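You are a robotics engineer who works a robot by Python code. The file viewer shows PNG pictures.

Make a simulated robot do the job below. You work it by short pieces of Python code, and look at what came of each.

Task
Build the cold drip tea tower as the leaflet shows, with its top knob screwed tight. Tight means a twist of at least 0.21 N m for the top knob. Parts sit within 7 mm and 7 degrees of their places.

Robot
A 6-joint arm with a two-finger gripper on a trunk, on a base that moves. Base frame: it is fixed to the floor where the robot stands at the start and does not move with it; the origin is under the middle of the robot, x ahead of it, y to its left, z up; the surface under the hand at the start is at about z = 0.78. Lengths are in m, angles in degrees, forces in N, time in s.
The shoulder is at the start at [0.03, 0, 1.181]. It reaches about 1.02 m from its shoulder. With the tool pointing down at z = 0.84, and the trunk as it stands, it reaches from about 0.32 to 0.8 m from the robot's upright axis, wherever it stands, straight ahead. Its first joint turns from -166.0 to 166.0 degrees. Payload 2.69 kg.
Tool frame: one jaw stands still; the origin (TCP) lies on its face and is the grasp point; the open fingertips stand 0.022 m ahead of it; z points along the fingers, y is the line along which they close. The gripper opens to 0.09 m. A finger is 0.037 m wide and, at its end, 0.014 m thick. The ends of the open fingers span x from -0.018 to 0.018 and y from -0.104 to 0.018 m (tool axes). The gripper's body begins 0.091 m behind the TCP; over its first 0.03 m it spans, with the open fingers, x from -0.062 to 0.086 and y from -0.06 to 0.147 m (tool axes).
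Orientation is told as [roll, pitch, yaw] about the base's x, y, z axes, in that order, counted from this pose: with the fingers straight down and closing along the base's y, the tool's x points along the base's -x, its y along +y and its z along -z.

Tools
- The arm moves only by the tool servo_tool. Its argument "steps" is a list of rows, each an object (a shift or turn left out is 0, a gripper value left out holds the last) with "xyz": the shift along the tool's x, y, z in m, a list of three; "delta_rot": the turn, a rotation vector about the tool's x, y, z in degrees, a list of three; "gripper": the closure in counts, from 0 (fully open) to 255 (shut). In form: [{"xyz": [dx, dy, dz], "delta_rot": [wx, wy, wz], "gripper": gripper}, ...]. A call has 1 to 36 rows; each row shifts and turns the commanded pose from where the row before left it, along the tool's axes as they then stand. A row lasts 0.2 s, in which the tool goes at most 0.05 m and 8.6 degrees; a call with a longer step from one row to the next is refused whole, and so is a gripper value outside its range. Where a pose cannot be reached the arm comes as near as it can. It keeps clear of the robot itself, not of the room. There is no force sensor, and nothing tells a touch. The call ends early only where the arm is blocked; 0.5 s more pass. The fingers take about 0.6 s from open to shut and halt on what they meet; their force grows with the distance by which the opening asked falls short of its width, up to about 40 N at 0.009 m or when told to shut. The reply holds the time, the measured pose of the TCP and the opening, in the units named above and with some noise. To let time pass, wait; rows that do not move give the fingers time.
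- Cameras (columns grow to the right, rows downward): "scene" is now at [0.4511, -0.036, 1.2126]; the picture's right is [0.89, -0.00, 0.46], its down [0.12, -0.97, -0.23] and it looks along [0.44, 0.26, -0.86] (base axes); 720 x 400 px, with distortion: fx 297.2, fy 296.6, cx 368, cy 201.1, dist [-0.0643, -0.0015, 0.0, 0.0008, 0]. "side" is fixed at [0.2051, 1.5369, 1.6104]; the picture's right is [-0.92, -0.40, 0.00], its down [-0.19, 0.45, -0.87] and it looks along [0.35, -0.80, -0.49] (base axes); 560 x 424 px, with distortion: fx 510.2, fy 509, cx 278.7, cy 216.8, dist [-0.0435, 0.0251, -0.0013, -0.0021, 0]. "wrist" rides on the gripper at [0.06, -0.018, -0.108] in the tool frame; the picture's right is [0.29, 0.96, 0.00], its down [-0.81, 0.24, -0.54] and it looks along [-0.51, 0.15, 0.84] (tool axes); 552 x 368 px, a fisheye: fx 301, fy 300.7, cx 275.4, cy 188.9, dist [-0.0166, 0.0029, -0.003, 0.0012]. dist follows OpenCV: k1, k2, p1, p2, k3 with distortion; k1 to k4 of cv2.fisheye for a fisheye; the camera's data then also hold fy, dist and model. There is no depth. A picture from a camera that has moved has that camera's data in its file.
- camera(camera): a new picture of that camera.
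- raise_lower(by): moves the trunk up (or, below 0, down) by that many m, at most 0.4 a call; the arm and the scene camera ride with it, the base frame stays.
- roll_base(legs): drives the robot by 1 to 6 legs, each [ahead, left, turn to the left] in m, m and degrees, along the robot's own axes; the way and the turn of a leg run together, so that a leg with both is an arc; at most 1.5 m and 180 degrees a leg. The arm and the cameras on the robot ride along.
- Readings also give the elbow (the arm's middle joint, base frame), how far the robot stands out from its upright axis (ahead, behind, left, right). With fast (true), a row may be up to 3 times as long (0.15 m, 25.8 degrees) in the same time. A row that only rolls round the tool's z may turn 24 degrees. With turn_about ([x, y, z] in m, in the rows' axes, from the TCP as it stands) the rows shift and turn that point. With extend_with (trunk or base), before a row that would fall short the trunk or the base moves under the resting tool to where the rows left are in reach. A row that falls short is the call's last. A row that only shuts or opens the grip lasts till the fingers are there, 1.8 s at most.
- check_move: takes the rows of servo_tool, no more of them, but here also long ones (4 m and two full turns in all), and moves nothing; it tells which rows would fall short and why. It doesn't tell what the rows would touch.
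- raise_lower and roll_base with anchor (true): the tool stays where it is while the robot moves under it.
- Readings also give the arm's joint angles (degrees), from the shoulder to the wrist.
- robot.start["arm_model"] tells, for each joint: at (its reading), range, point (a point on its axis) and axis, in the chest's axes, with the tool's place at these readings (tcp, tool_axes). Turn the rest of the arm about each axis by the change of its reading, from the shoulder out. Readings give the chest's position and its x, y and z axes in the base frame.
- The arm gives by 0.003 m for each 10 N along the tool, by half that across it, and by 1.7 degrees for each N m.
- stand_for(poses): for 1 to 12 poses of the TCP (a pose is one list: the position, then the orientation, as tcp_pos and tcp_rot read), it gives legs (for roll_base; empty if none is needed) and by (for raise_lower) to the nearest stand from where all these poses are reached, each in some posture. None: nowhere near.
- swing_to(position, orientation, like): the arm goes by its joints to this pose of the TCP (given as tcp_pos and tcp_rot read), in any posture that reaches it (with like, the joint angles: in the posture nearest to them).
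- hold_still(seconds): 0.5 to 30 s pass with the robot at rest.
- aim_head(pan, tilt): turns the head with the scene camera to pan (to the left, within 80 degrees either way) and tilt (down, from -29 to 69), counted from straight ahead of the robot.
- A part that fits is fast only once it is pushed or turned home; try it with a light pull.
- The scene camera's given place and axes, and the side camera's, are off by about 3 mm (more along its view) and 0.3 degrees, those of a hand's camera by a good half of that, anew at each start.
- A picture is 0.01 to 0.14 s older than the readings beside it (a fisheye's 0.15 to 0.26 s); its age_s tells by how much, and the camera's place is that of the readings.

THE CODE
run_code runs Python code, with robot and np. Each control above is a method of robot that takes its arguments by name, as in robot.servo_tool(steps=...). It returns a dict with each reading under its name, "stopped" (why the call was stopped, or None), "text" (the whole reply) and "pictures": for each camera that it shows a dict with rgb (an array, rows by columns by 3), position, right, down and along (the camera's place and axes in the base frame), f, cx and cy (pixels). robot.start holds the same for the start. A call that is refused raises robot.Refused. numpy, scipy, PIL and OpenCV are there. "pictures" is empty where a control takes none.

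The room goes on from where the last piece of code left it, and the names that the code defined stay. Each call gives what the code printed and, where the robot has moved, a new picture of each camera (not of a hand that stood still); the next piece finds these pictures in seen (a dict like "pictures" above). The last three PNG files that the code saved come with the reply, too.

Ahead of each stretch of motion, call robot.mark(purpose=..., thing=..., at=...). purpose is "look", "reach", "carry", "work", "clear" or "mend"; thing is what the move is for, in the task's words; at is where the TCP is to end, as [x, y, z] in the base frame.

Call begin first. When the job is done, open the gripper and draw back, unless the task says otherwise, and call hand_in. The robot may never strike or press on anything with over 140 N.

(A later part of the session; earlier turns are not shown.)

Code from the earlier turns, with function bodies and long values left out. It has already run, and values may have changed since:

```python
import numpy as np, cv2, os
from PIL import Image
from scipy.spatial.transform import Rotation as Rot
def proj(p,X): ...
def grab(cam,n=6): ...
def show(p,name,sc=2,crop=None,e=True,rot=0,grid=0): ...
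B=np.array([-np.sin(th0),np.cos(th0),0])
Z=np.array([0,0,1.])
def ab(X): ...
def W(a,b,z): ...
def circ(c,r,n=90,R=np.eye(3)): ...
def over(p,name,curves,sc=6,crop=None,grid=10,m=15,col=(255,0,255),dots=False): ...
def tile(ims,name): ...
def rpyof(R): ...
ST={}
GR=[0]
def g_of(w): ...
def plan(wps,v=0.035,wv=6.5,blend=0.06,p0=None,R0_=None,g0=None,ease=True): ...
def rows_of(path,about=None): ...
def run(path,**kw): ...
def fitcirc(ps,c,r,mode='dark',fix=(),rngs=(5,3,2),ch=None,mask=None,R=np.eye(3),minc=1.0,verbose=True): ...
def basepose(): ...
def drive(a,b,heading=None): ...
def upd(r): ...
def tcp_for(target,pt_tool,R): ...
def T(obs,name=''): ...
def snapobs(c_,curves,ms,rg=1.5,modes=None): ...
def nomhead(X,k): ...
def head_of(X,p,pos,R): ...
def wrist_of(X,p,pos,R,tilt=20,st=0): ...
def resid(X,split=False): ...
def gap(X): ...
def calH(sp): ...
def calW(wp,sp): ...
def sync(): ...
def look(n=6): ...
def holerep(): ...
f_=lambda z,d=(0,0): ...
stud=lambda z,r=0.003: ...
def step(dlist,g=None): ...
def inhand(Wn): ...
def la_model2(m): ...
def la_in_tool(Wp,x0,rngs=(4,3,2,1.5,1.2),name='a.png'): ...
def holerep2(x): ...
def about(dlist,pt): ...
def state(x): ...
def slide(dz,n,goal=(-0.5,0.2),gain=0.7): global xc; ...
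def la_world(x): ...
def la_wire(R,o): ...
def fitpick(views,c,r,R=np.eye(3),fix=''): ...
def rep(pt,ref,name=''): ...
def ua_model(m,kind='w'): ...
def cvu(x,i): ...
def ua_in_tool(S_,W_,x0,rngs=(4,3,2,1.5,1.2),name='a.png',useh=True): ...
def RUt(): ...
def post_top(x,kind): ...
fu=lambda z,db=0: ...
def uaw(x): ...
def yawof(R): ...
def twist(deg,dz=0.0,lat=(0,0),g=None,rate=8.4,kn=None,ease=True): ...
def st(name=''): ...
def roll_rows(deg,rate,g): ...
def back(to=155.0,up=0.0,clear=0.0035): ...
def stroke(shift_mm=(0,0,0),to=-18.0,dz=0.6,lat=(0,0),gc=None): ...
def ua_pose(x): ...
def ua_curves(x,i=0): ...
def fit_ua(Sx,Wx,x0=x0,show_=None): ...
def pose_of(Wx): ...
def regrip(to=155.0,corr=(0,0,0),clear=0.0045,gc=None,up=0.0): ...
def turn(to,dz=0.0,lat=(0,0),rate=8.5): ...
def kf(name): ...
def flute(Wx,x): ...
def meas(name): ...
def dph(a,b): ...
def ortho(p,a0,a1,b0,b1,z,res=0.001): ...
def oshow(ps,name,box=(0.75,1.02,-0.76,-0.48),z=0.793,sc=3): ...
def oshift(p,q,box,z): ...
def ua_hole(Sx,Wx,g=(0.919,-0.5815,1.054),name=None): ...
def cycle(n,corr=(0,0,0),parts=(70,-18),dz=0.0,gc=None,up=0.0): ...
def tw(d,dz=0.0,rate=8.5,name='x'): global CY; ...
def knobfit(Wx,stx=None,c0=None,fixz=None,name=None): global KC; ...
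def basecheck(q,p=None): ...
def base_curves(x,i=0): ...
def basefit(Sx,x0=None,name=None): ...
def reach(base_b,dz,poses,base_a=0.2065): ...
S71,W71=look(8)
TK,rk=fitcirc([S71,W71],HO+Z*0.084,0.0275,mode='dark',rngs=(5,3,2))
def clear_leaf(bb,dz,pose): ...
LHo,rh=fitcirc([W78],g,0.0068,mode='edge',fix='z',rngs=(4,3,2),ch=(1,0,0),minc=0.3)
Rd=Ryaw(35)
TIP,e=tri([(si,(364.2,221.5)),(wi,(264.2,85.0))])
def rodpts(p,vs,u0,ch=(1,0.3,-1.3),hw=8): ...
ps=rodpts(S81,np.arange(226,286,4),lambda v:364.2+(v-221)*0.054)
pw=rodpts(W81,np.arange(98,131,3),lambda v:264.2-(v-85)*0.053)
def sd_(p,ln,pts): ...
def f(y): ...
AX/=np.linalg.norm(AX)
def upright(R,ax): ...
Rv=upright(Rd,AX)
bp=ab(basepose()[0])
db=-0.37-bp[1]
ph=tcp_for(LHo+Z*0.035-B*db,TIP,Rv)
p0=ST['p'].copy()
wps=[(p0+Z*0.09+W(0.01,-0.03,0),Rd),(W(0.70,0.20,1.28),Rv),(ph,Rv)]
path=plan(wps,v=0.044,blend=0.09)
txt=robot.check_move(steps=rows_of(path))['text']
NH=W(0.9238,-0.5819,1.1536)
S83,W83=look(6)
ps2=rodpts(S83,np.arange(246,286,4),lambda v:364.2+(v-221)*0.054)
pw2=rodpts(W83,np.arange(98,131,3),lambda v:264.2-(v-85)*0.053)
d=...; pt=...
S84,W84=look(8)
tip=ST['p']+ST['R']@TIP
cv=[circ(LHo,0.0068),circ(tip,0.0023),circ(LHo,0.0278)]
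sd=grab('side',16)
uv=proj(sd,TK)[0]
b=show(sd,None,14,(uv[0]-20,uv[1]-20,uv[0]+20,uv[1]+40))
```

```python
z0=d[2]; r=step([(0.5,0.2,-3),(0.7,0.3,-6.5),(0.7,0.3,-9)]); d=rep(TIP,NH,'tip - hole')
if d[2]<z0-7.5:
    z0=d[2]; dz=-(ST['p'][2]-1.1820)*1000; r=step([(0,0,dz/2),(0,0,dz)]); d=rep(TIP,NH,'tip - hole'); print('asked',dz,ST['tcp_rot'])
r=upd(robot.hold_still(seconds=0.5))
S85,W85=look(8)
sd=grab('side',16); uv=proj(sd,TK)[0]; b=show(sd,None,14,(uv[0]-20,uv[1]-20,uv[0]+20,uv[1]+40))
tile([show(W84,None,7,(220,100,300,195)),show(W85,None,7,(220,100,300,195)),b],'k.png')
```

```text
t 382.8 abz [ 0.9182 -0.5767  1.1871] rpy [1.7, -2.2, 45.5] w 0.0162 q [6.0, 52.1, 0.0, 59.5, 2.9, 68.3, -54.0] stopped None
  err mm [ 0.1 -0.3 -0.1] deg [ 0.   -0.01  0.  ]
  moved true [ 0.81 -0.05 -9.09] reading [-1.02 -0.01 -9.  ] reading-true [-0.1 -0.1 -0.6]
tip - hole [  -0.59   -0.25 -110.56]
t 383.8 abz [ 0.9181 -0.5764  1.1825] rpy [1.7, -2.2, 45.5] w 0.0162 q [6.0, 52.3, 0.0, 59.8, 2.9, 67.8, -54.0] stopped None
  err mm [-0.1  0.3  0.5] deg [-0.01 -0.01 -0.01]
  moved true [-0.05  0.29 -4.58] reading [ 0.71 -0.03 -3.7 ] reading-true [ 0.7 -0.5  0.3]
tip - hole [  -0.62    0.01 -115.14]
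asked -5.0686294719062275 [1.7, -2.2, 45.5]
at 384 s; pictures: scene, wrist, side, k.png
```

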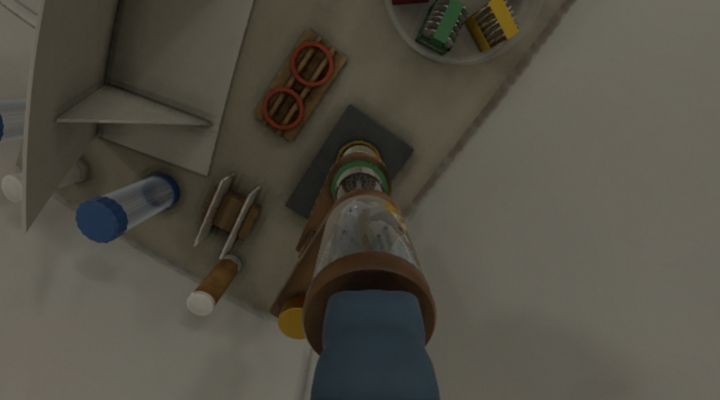

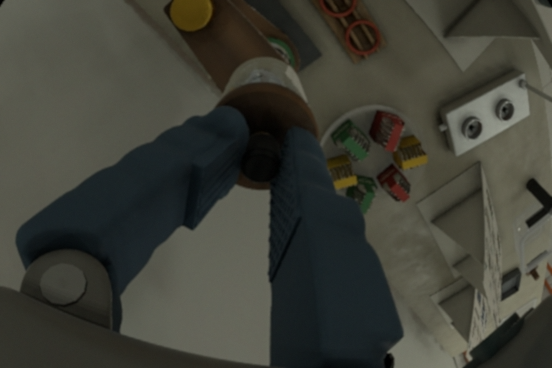

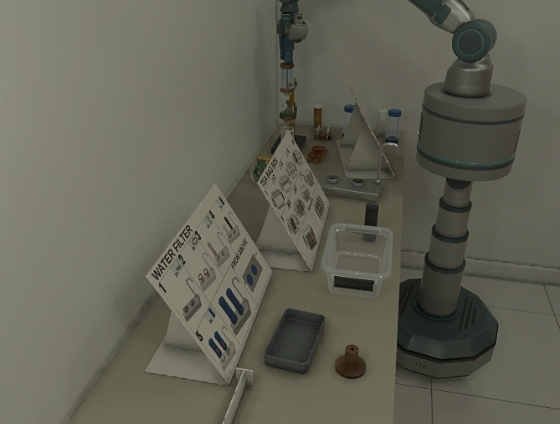

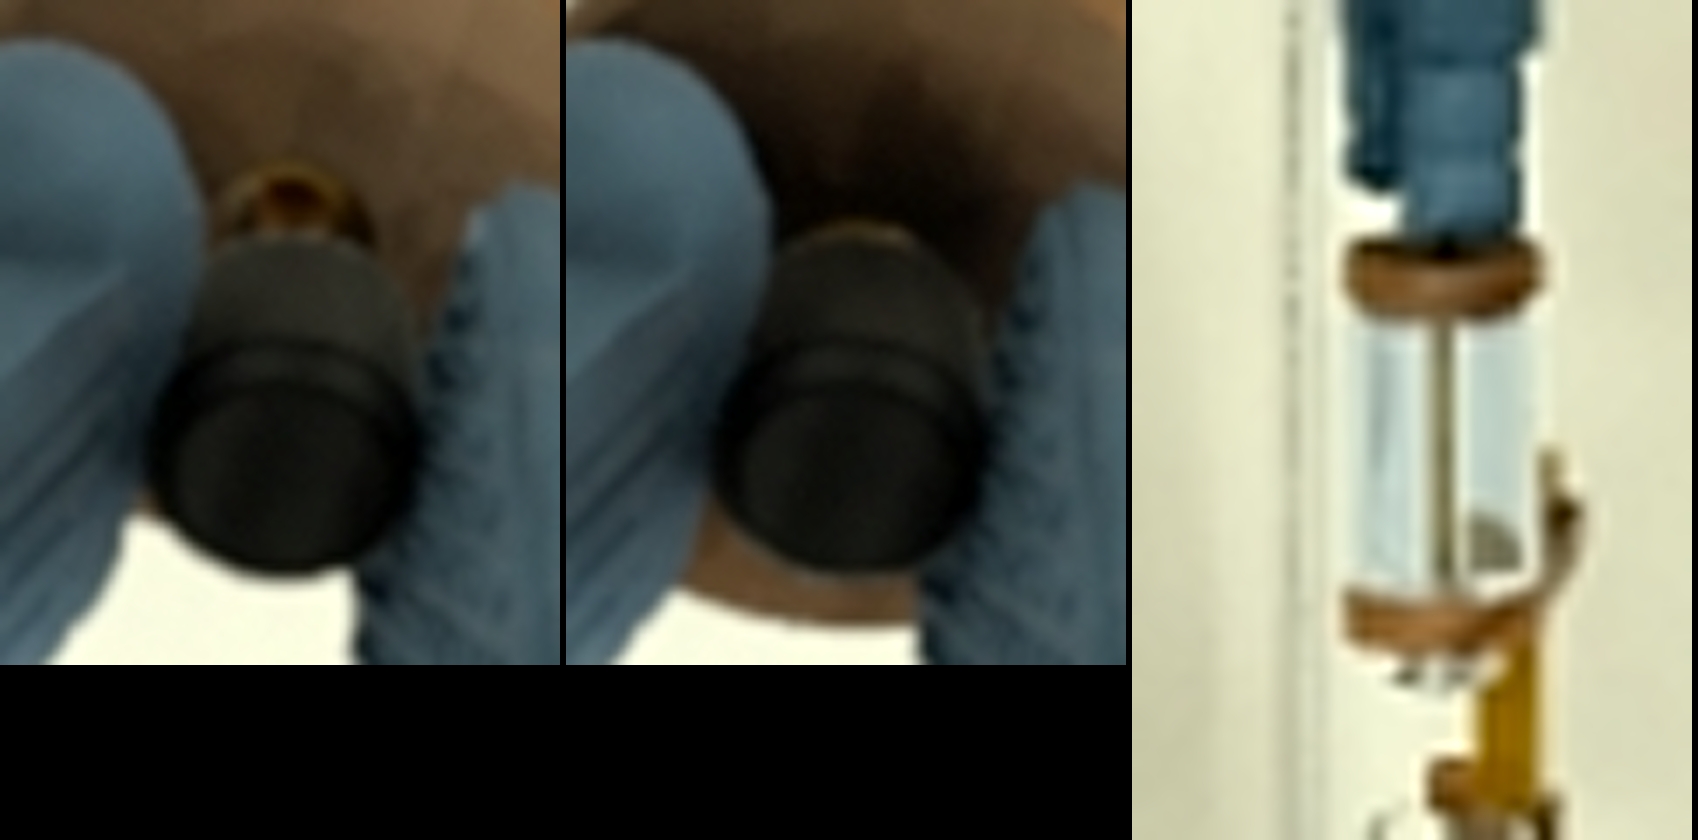

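```python
z0=d[2]; r=step([(0,0,-2),(0,0,-4)]); d=rep(TIP,NH,'tip - hole'); print(ST['tcp_rot'],ST['grip_width'])
S86,W86=look(8)
sd=grab('side',16); uv=proj(sd,TK)[0]; b=show(sd,None,14,(uv[0]-20,uv[1]-20,uv[0]+20,uv[1]+40))
tile([show(W85,None,7,(220,100,300,195)),show(W86,None,7,(220,100,300,195)),b],'k.png')
```

```text
t 385.0 abz [ 0.9173 -0.5765  1.1775] rpy [1.8, -2.1, 45.5] w 0.0162 q [6.0, 52.5, 0.0, 60.3, 3.0, 67.2, -54.0] stopped None
  err mm [-0.8 -0.1 -0.8] deg [0.   0.04 0.01]
  moved true [-0.78 -0.15 -4.84] reading [-1.73  0.01 -5.8 ] reading-true [-0.2 -0.3 -0.6]
tip - hole [  -1.51    0.05 -120.11]
[1.8, -2.1, 45.5] 0.0162
at 385 s; pictures: scene, wrist, side, k.png
```

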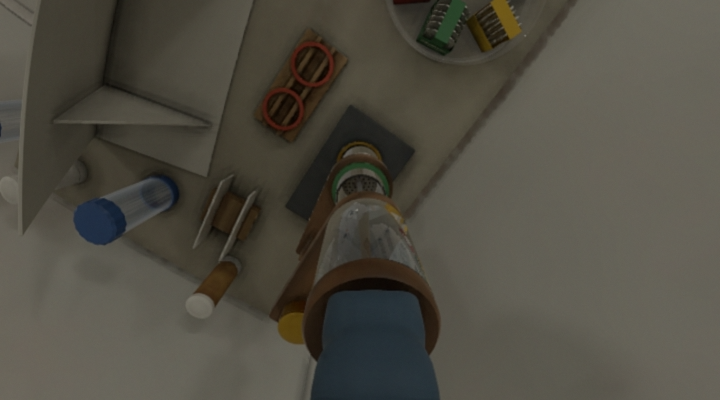

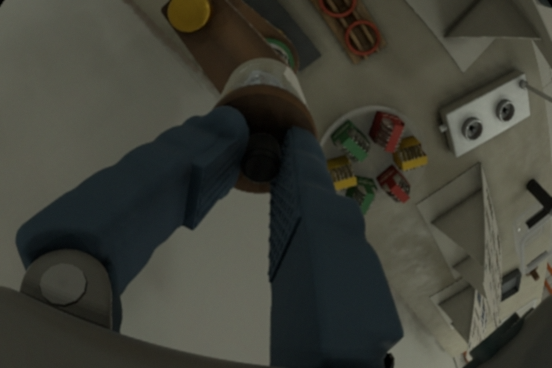

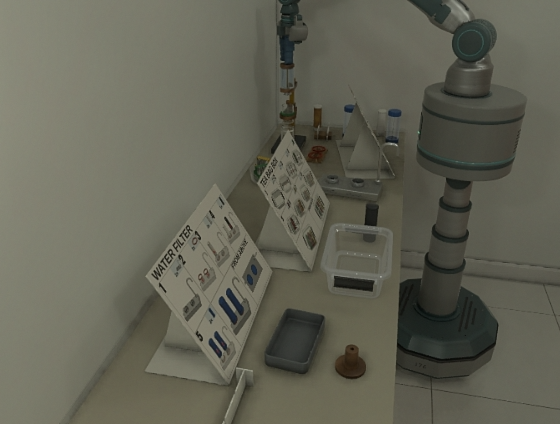

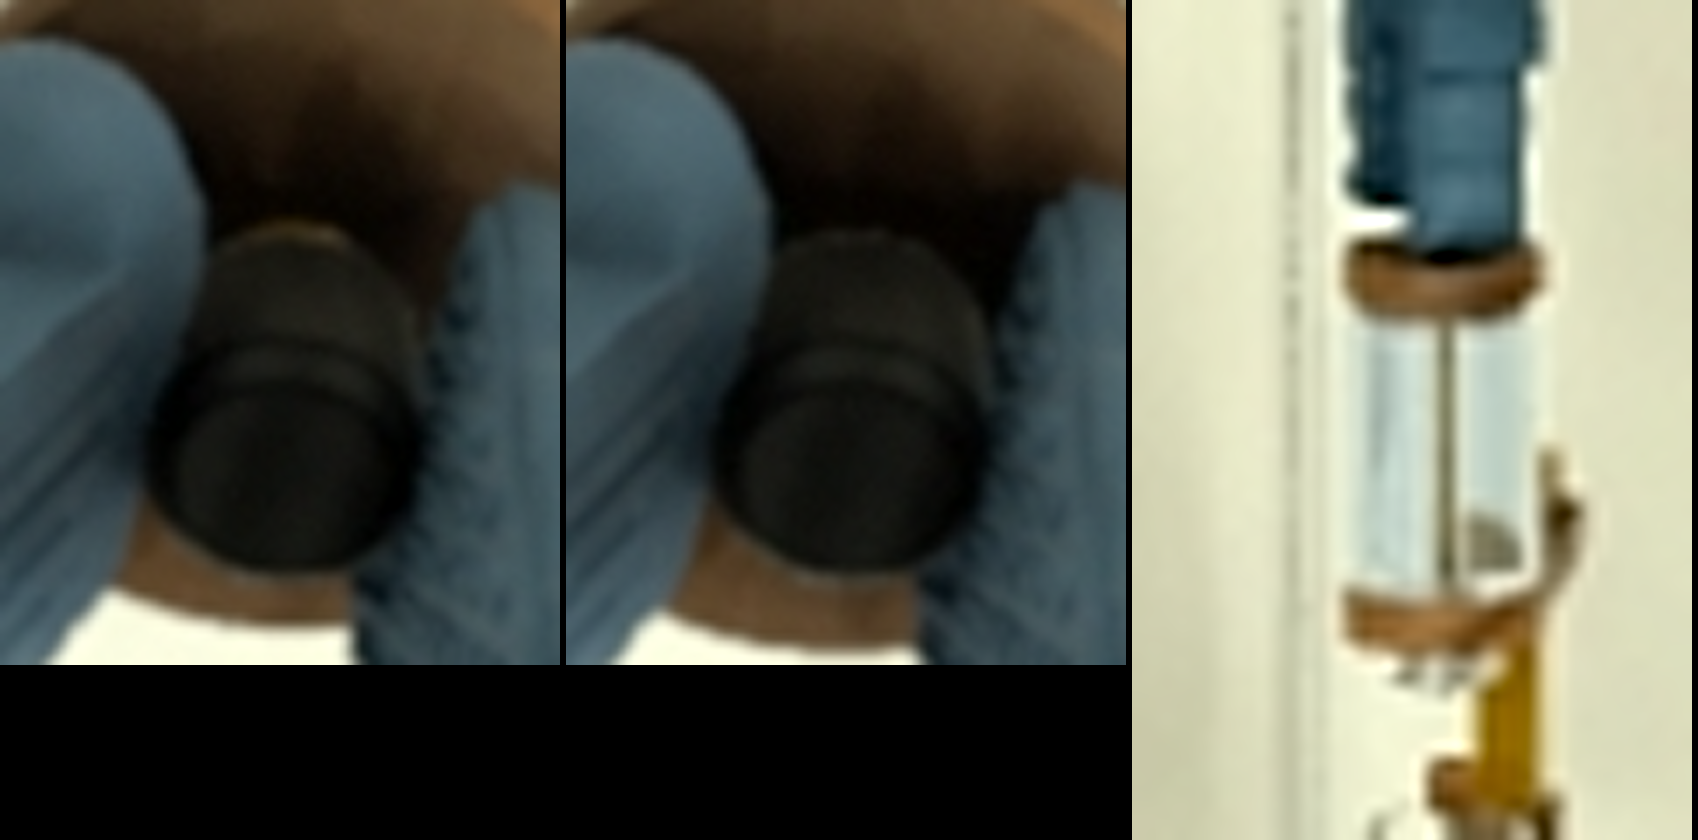

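```python
Rc=ST['R'].copy(); p0=ST['p'].copy(); G1=g_of(0.0235)
pu=p0+Rd[:,1]*0.006; pu[2]=1.25
robot.mark(purpose='clear',thing='needle',at=pu.tolist())
path=[(p0,Rc,GR[0]),(p0,Rc,G1)]+plan([(p0+Rd[:,1]*0.003+Z*0.006,Rc,g_of(0.028)),(p0+Rd[:,1]*0.004+Z*0.03,Rc,g_of(0.045)),(pu,Rd,g_of(0.065))],v=0.016,blend=0.004,p0=p0,R0_=Rc,g0=G1)[1:]
r=run(path); r=upd(robot.hold_still(seconds=0.5))
S87,W87=look(8)
kt=LHo+Z*0.0173
cv=[circ(kt,0.0064),circ(LHo,0.0085),circ(LHo,0.0278)]
sd=grab('side',16); uv=proj(sd,TK)[0]; b=show(sd,None,9,(uv[0]-22,uv[1]-15,uv[0]+22,uv[1]+75))
tile([over(S87,None,cv,sc=7,m=14,dots=True),over(W87,None,cv,sc=7,m=14,dots=True),b],'k.png')
```

```text
t 388.1 abz [ 0.9153 -0.571   1.2502] rpy [-0.1, 0.0, 45.5] w 0.0643 q [4.7, 48.5, 0.0, 56.6, 0.0, 74.6, -51.6] stopped None
  err mm [1.4 0.5 0.2] deg [-0.06  0.12  0.03]
at 389 s; pictures: scene, wrist, side, k.png
```

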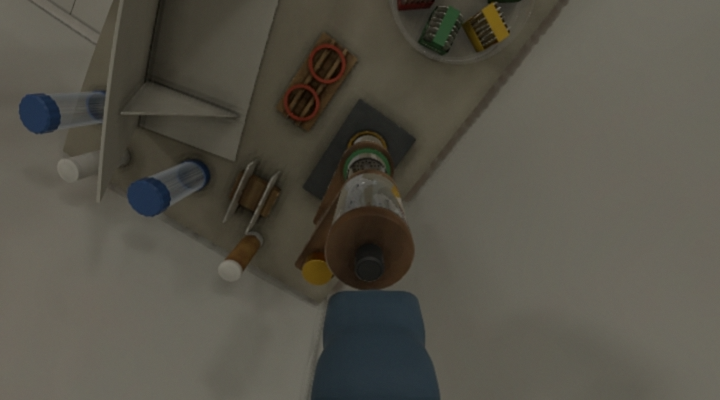

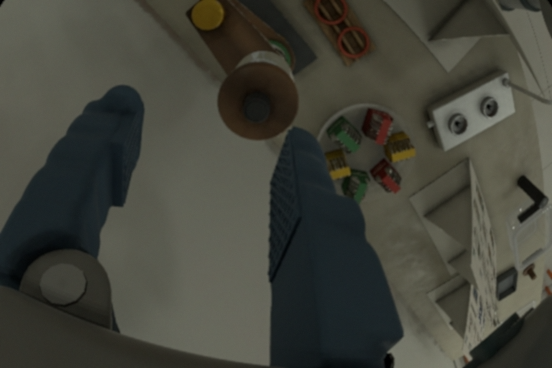

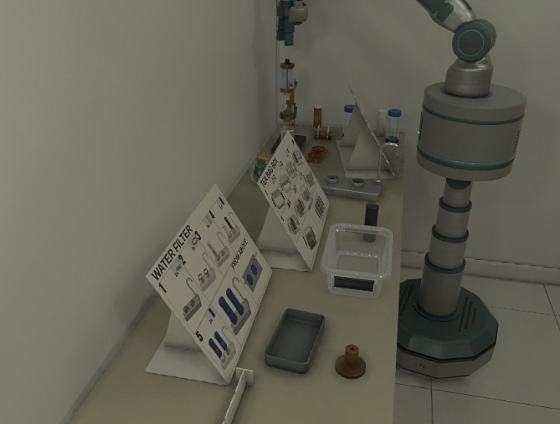

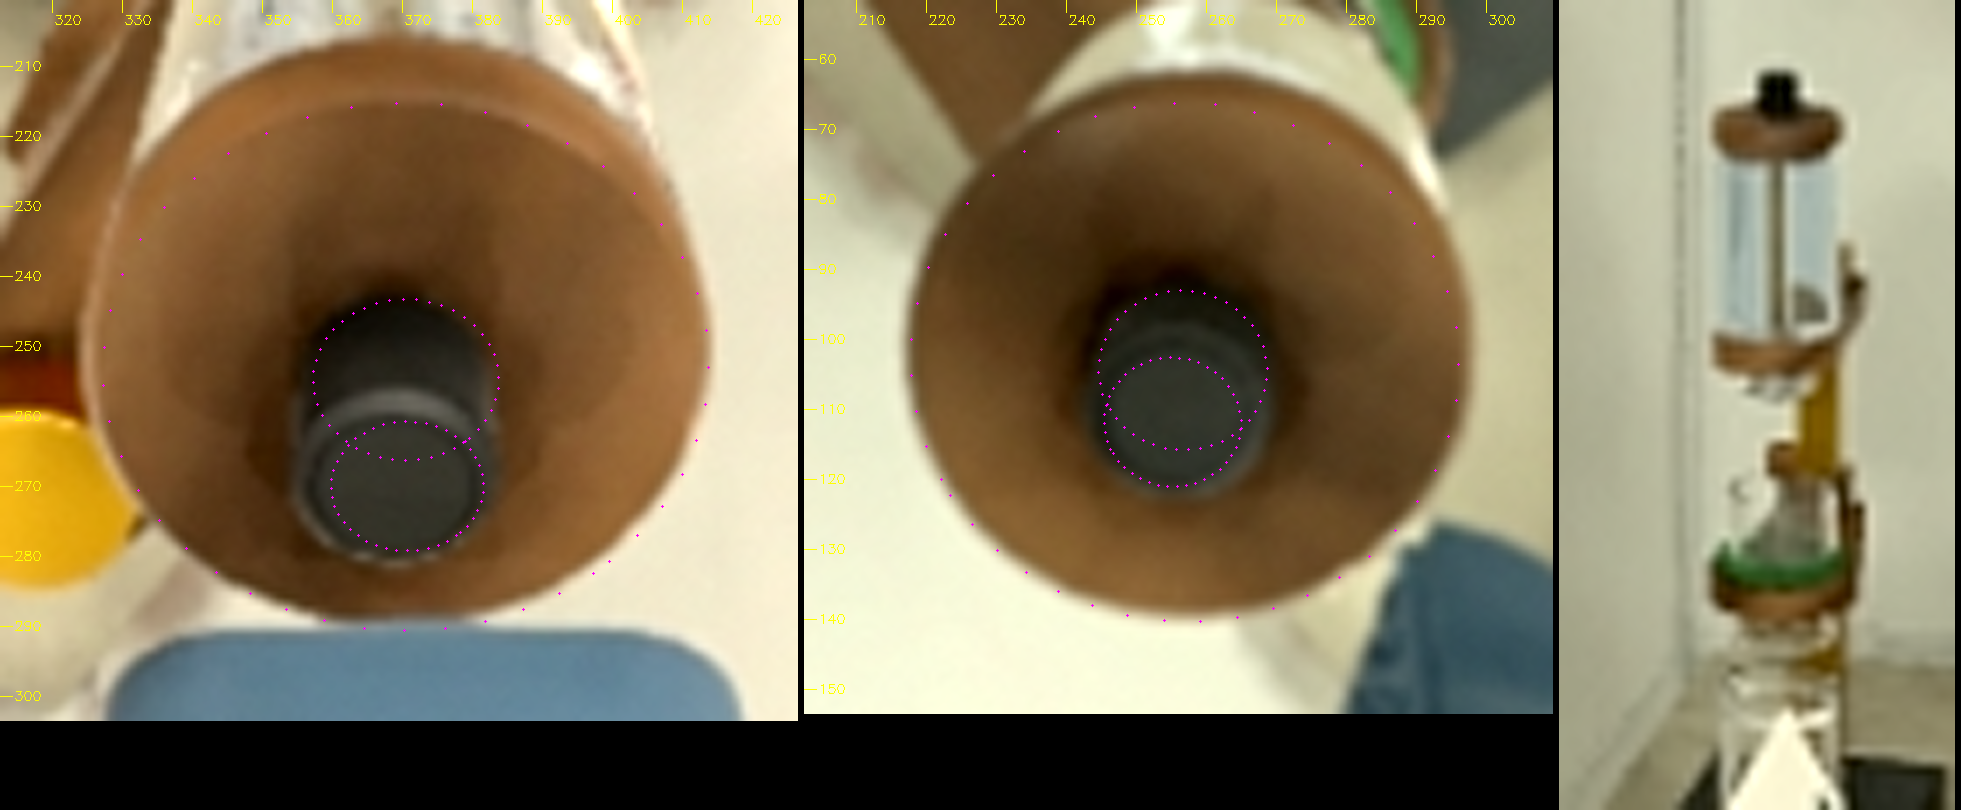

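```python
pf=W(0.76,-0.555,1.275)
robot.mark(purpose='clear',thing='cold drip tea tower',at=pf.tolist())
r=run(plan([(pf,Rd,0)],v=0.035)); r=upd(robot.hold_still(seconds=1.0))
S88,W88=look(8); sd=grab('side',16)
pts=np.array([W(0.92,-0.71,0.78),W(0.86,-0.51,0.78),W(0.98,-0.51,0.78),W(0.92,-0.58,1.18),W(0.92,-0.67,1.08)])
ims=[]
for p in (S88,W88):
    uv=proj(p,pts); ims.append(show(p,None,4.5,(uv[:,0].min()-30,uv[:,1].min()-20,uv[:,0].max()+35,uv[:,1].max()+30)))
tile(ims,'k.png')
s0=np.array(Image.open('pics/000_side.png'))[...,:3]
tile([show(s0,None,3.2,(140,50,420,400)),show(sd,None,3.2,(140,50,420,400))],'sd.png')
```

```text
t 390.6 abz [ 0.7605 -0.5536  1.2737] rpy [-0.4, 0.1, 45.4] w 0.0881 q [7.4, 24.5, 0.0, 95.0, -0.3, 60.0, -54.2] stopped None
  err mm [ 0.5  1.4 -1.3] deg [-0.38 -0.03  0.06]
at 392 s; pictures: scene, wrist, side, k.png, sd.png
```

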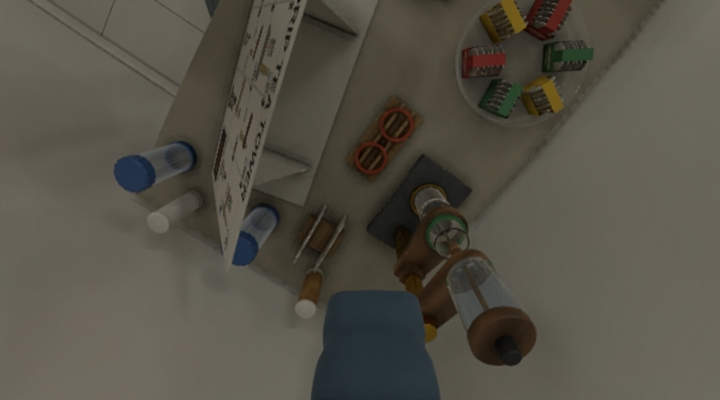

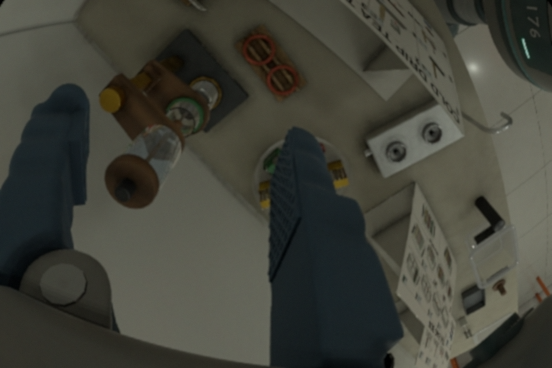

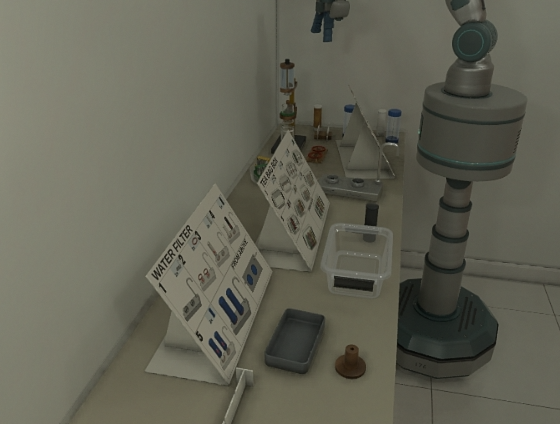

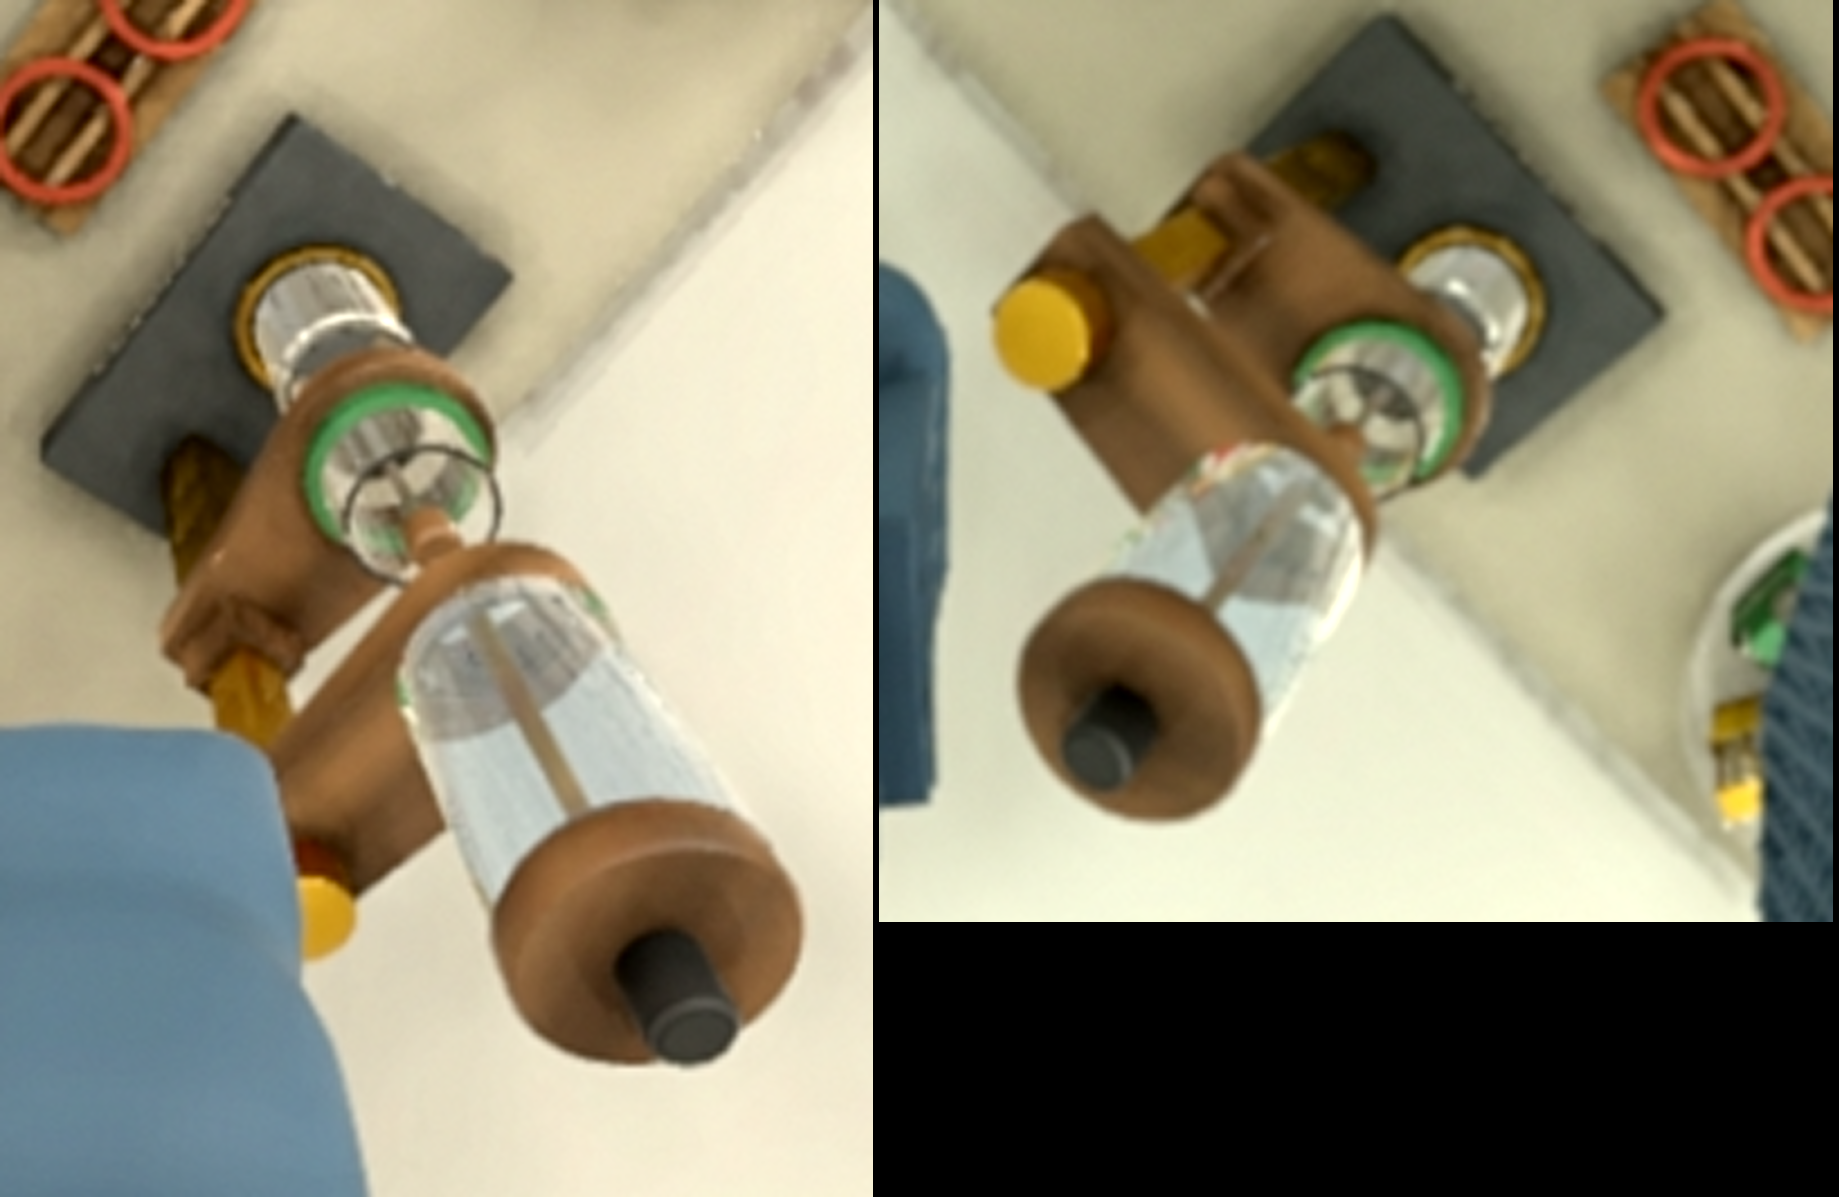

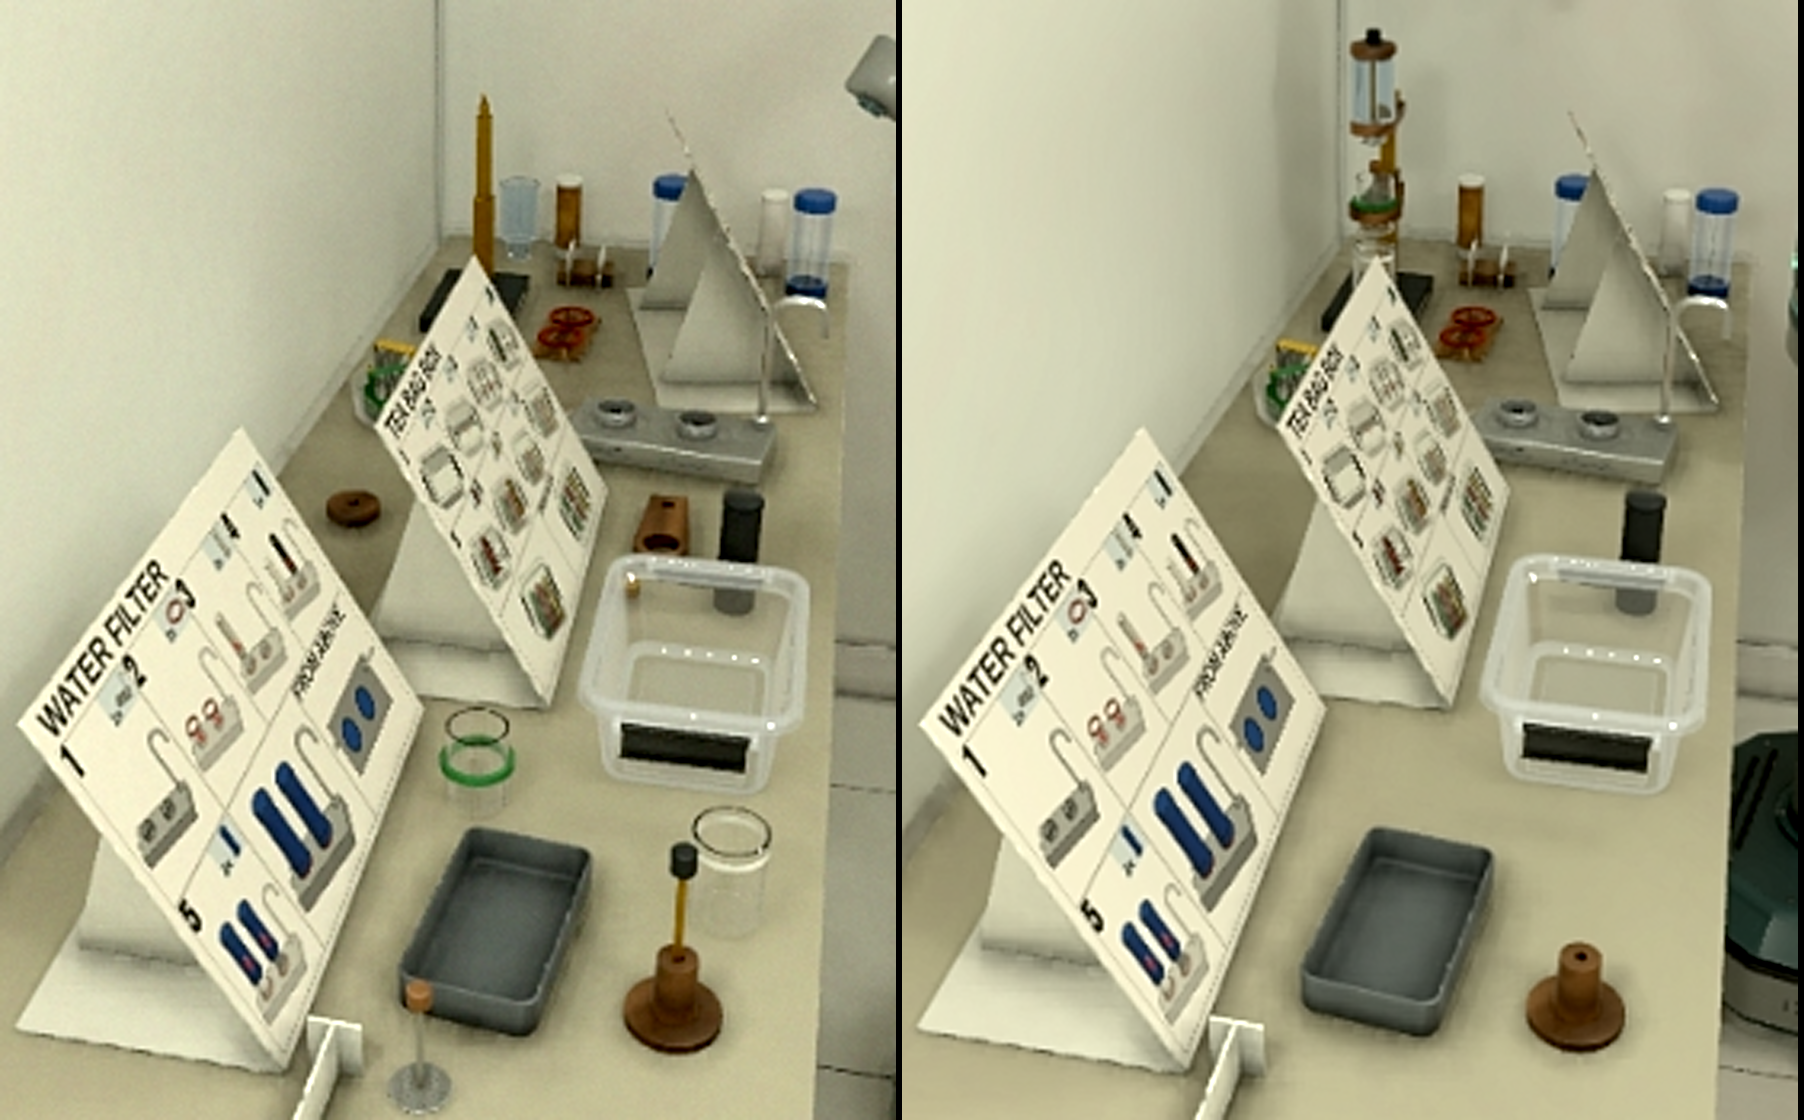

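```python
S8_=[S88,W88]
c1,_=fitcirc(S8_,W(0.9203,-0.5823,0.980),0.0235,mode='dark',fix='r',rngs=(4,2,2))
Xn=T([(S88,(512,357.5)),(W88,(124.3,195.3))],'needle knob top (rough)')
c2,_=fitcirc([S87,W87],LHo+Z*0.0173,0.0064,mode='dark',fix='r',rngs=(3,2,2),minc=0.2)
xb=basefit(S88,name='k.png'); print('base',xb[:2],np.degrees(xb[2]))
ring,rr_=fitcirc([S88,W88,S71],W(0.9205,-0.5812,0.80),0.032,mode='bright',rngs=(4,2,2),ch=(1,0.3,-1.3),minc=3)
for nm,c in dict(chamber=c1,tank=TK,lid=LHo,needle=c2).items(): print(nm,'off the ring axis, mm',(ab(c-ring)[:2]*1000).round(1),'z',round(c[2],4))
```

```text
fit [ 1.01   -0.4049  0.9813  0.0235] ab [ 0.9193 -0.5822  0.9813] n 117 med res 0.4
needle knob top (rough) [ 0.9183 -0.5806  1.1727] [0.0, 0.0]
fit [ 1.0142 -0.4051  1.1704  0.0064] ab [ 0.9234 -0.5831  1.1704] n 175 med res 0.4
base [ 0.8611 -0.7122] 0.6822409658423504
fit [ 1.0101 -0.4053  0.8093  0.0317] ab [ 0.9193 -0.5826  0.8093] n 154 med res 0.1
chamber off the ring axis, mm [-0.   0.4] z 0.9813
tank off the ring axis, mm [4.1 1.1] z 1.1414
lid off the ring axis, mm [4.6 0.4] z 1.1536
needle off the ring axis, mm [ 4.  -0.6] z 1.1704
at 392 s; pictures: k.png
```

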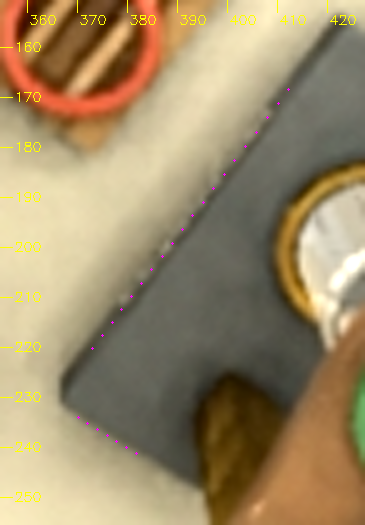

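Request:
hand_in()

```text
Handed in.
```

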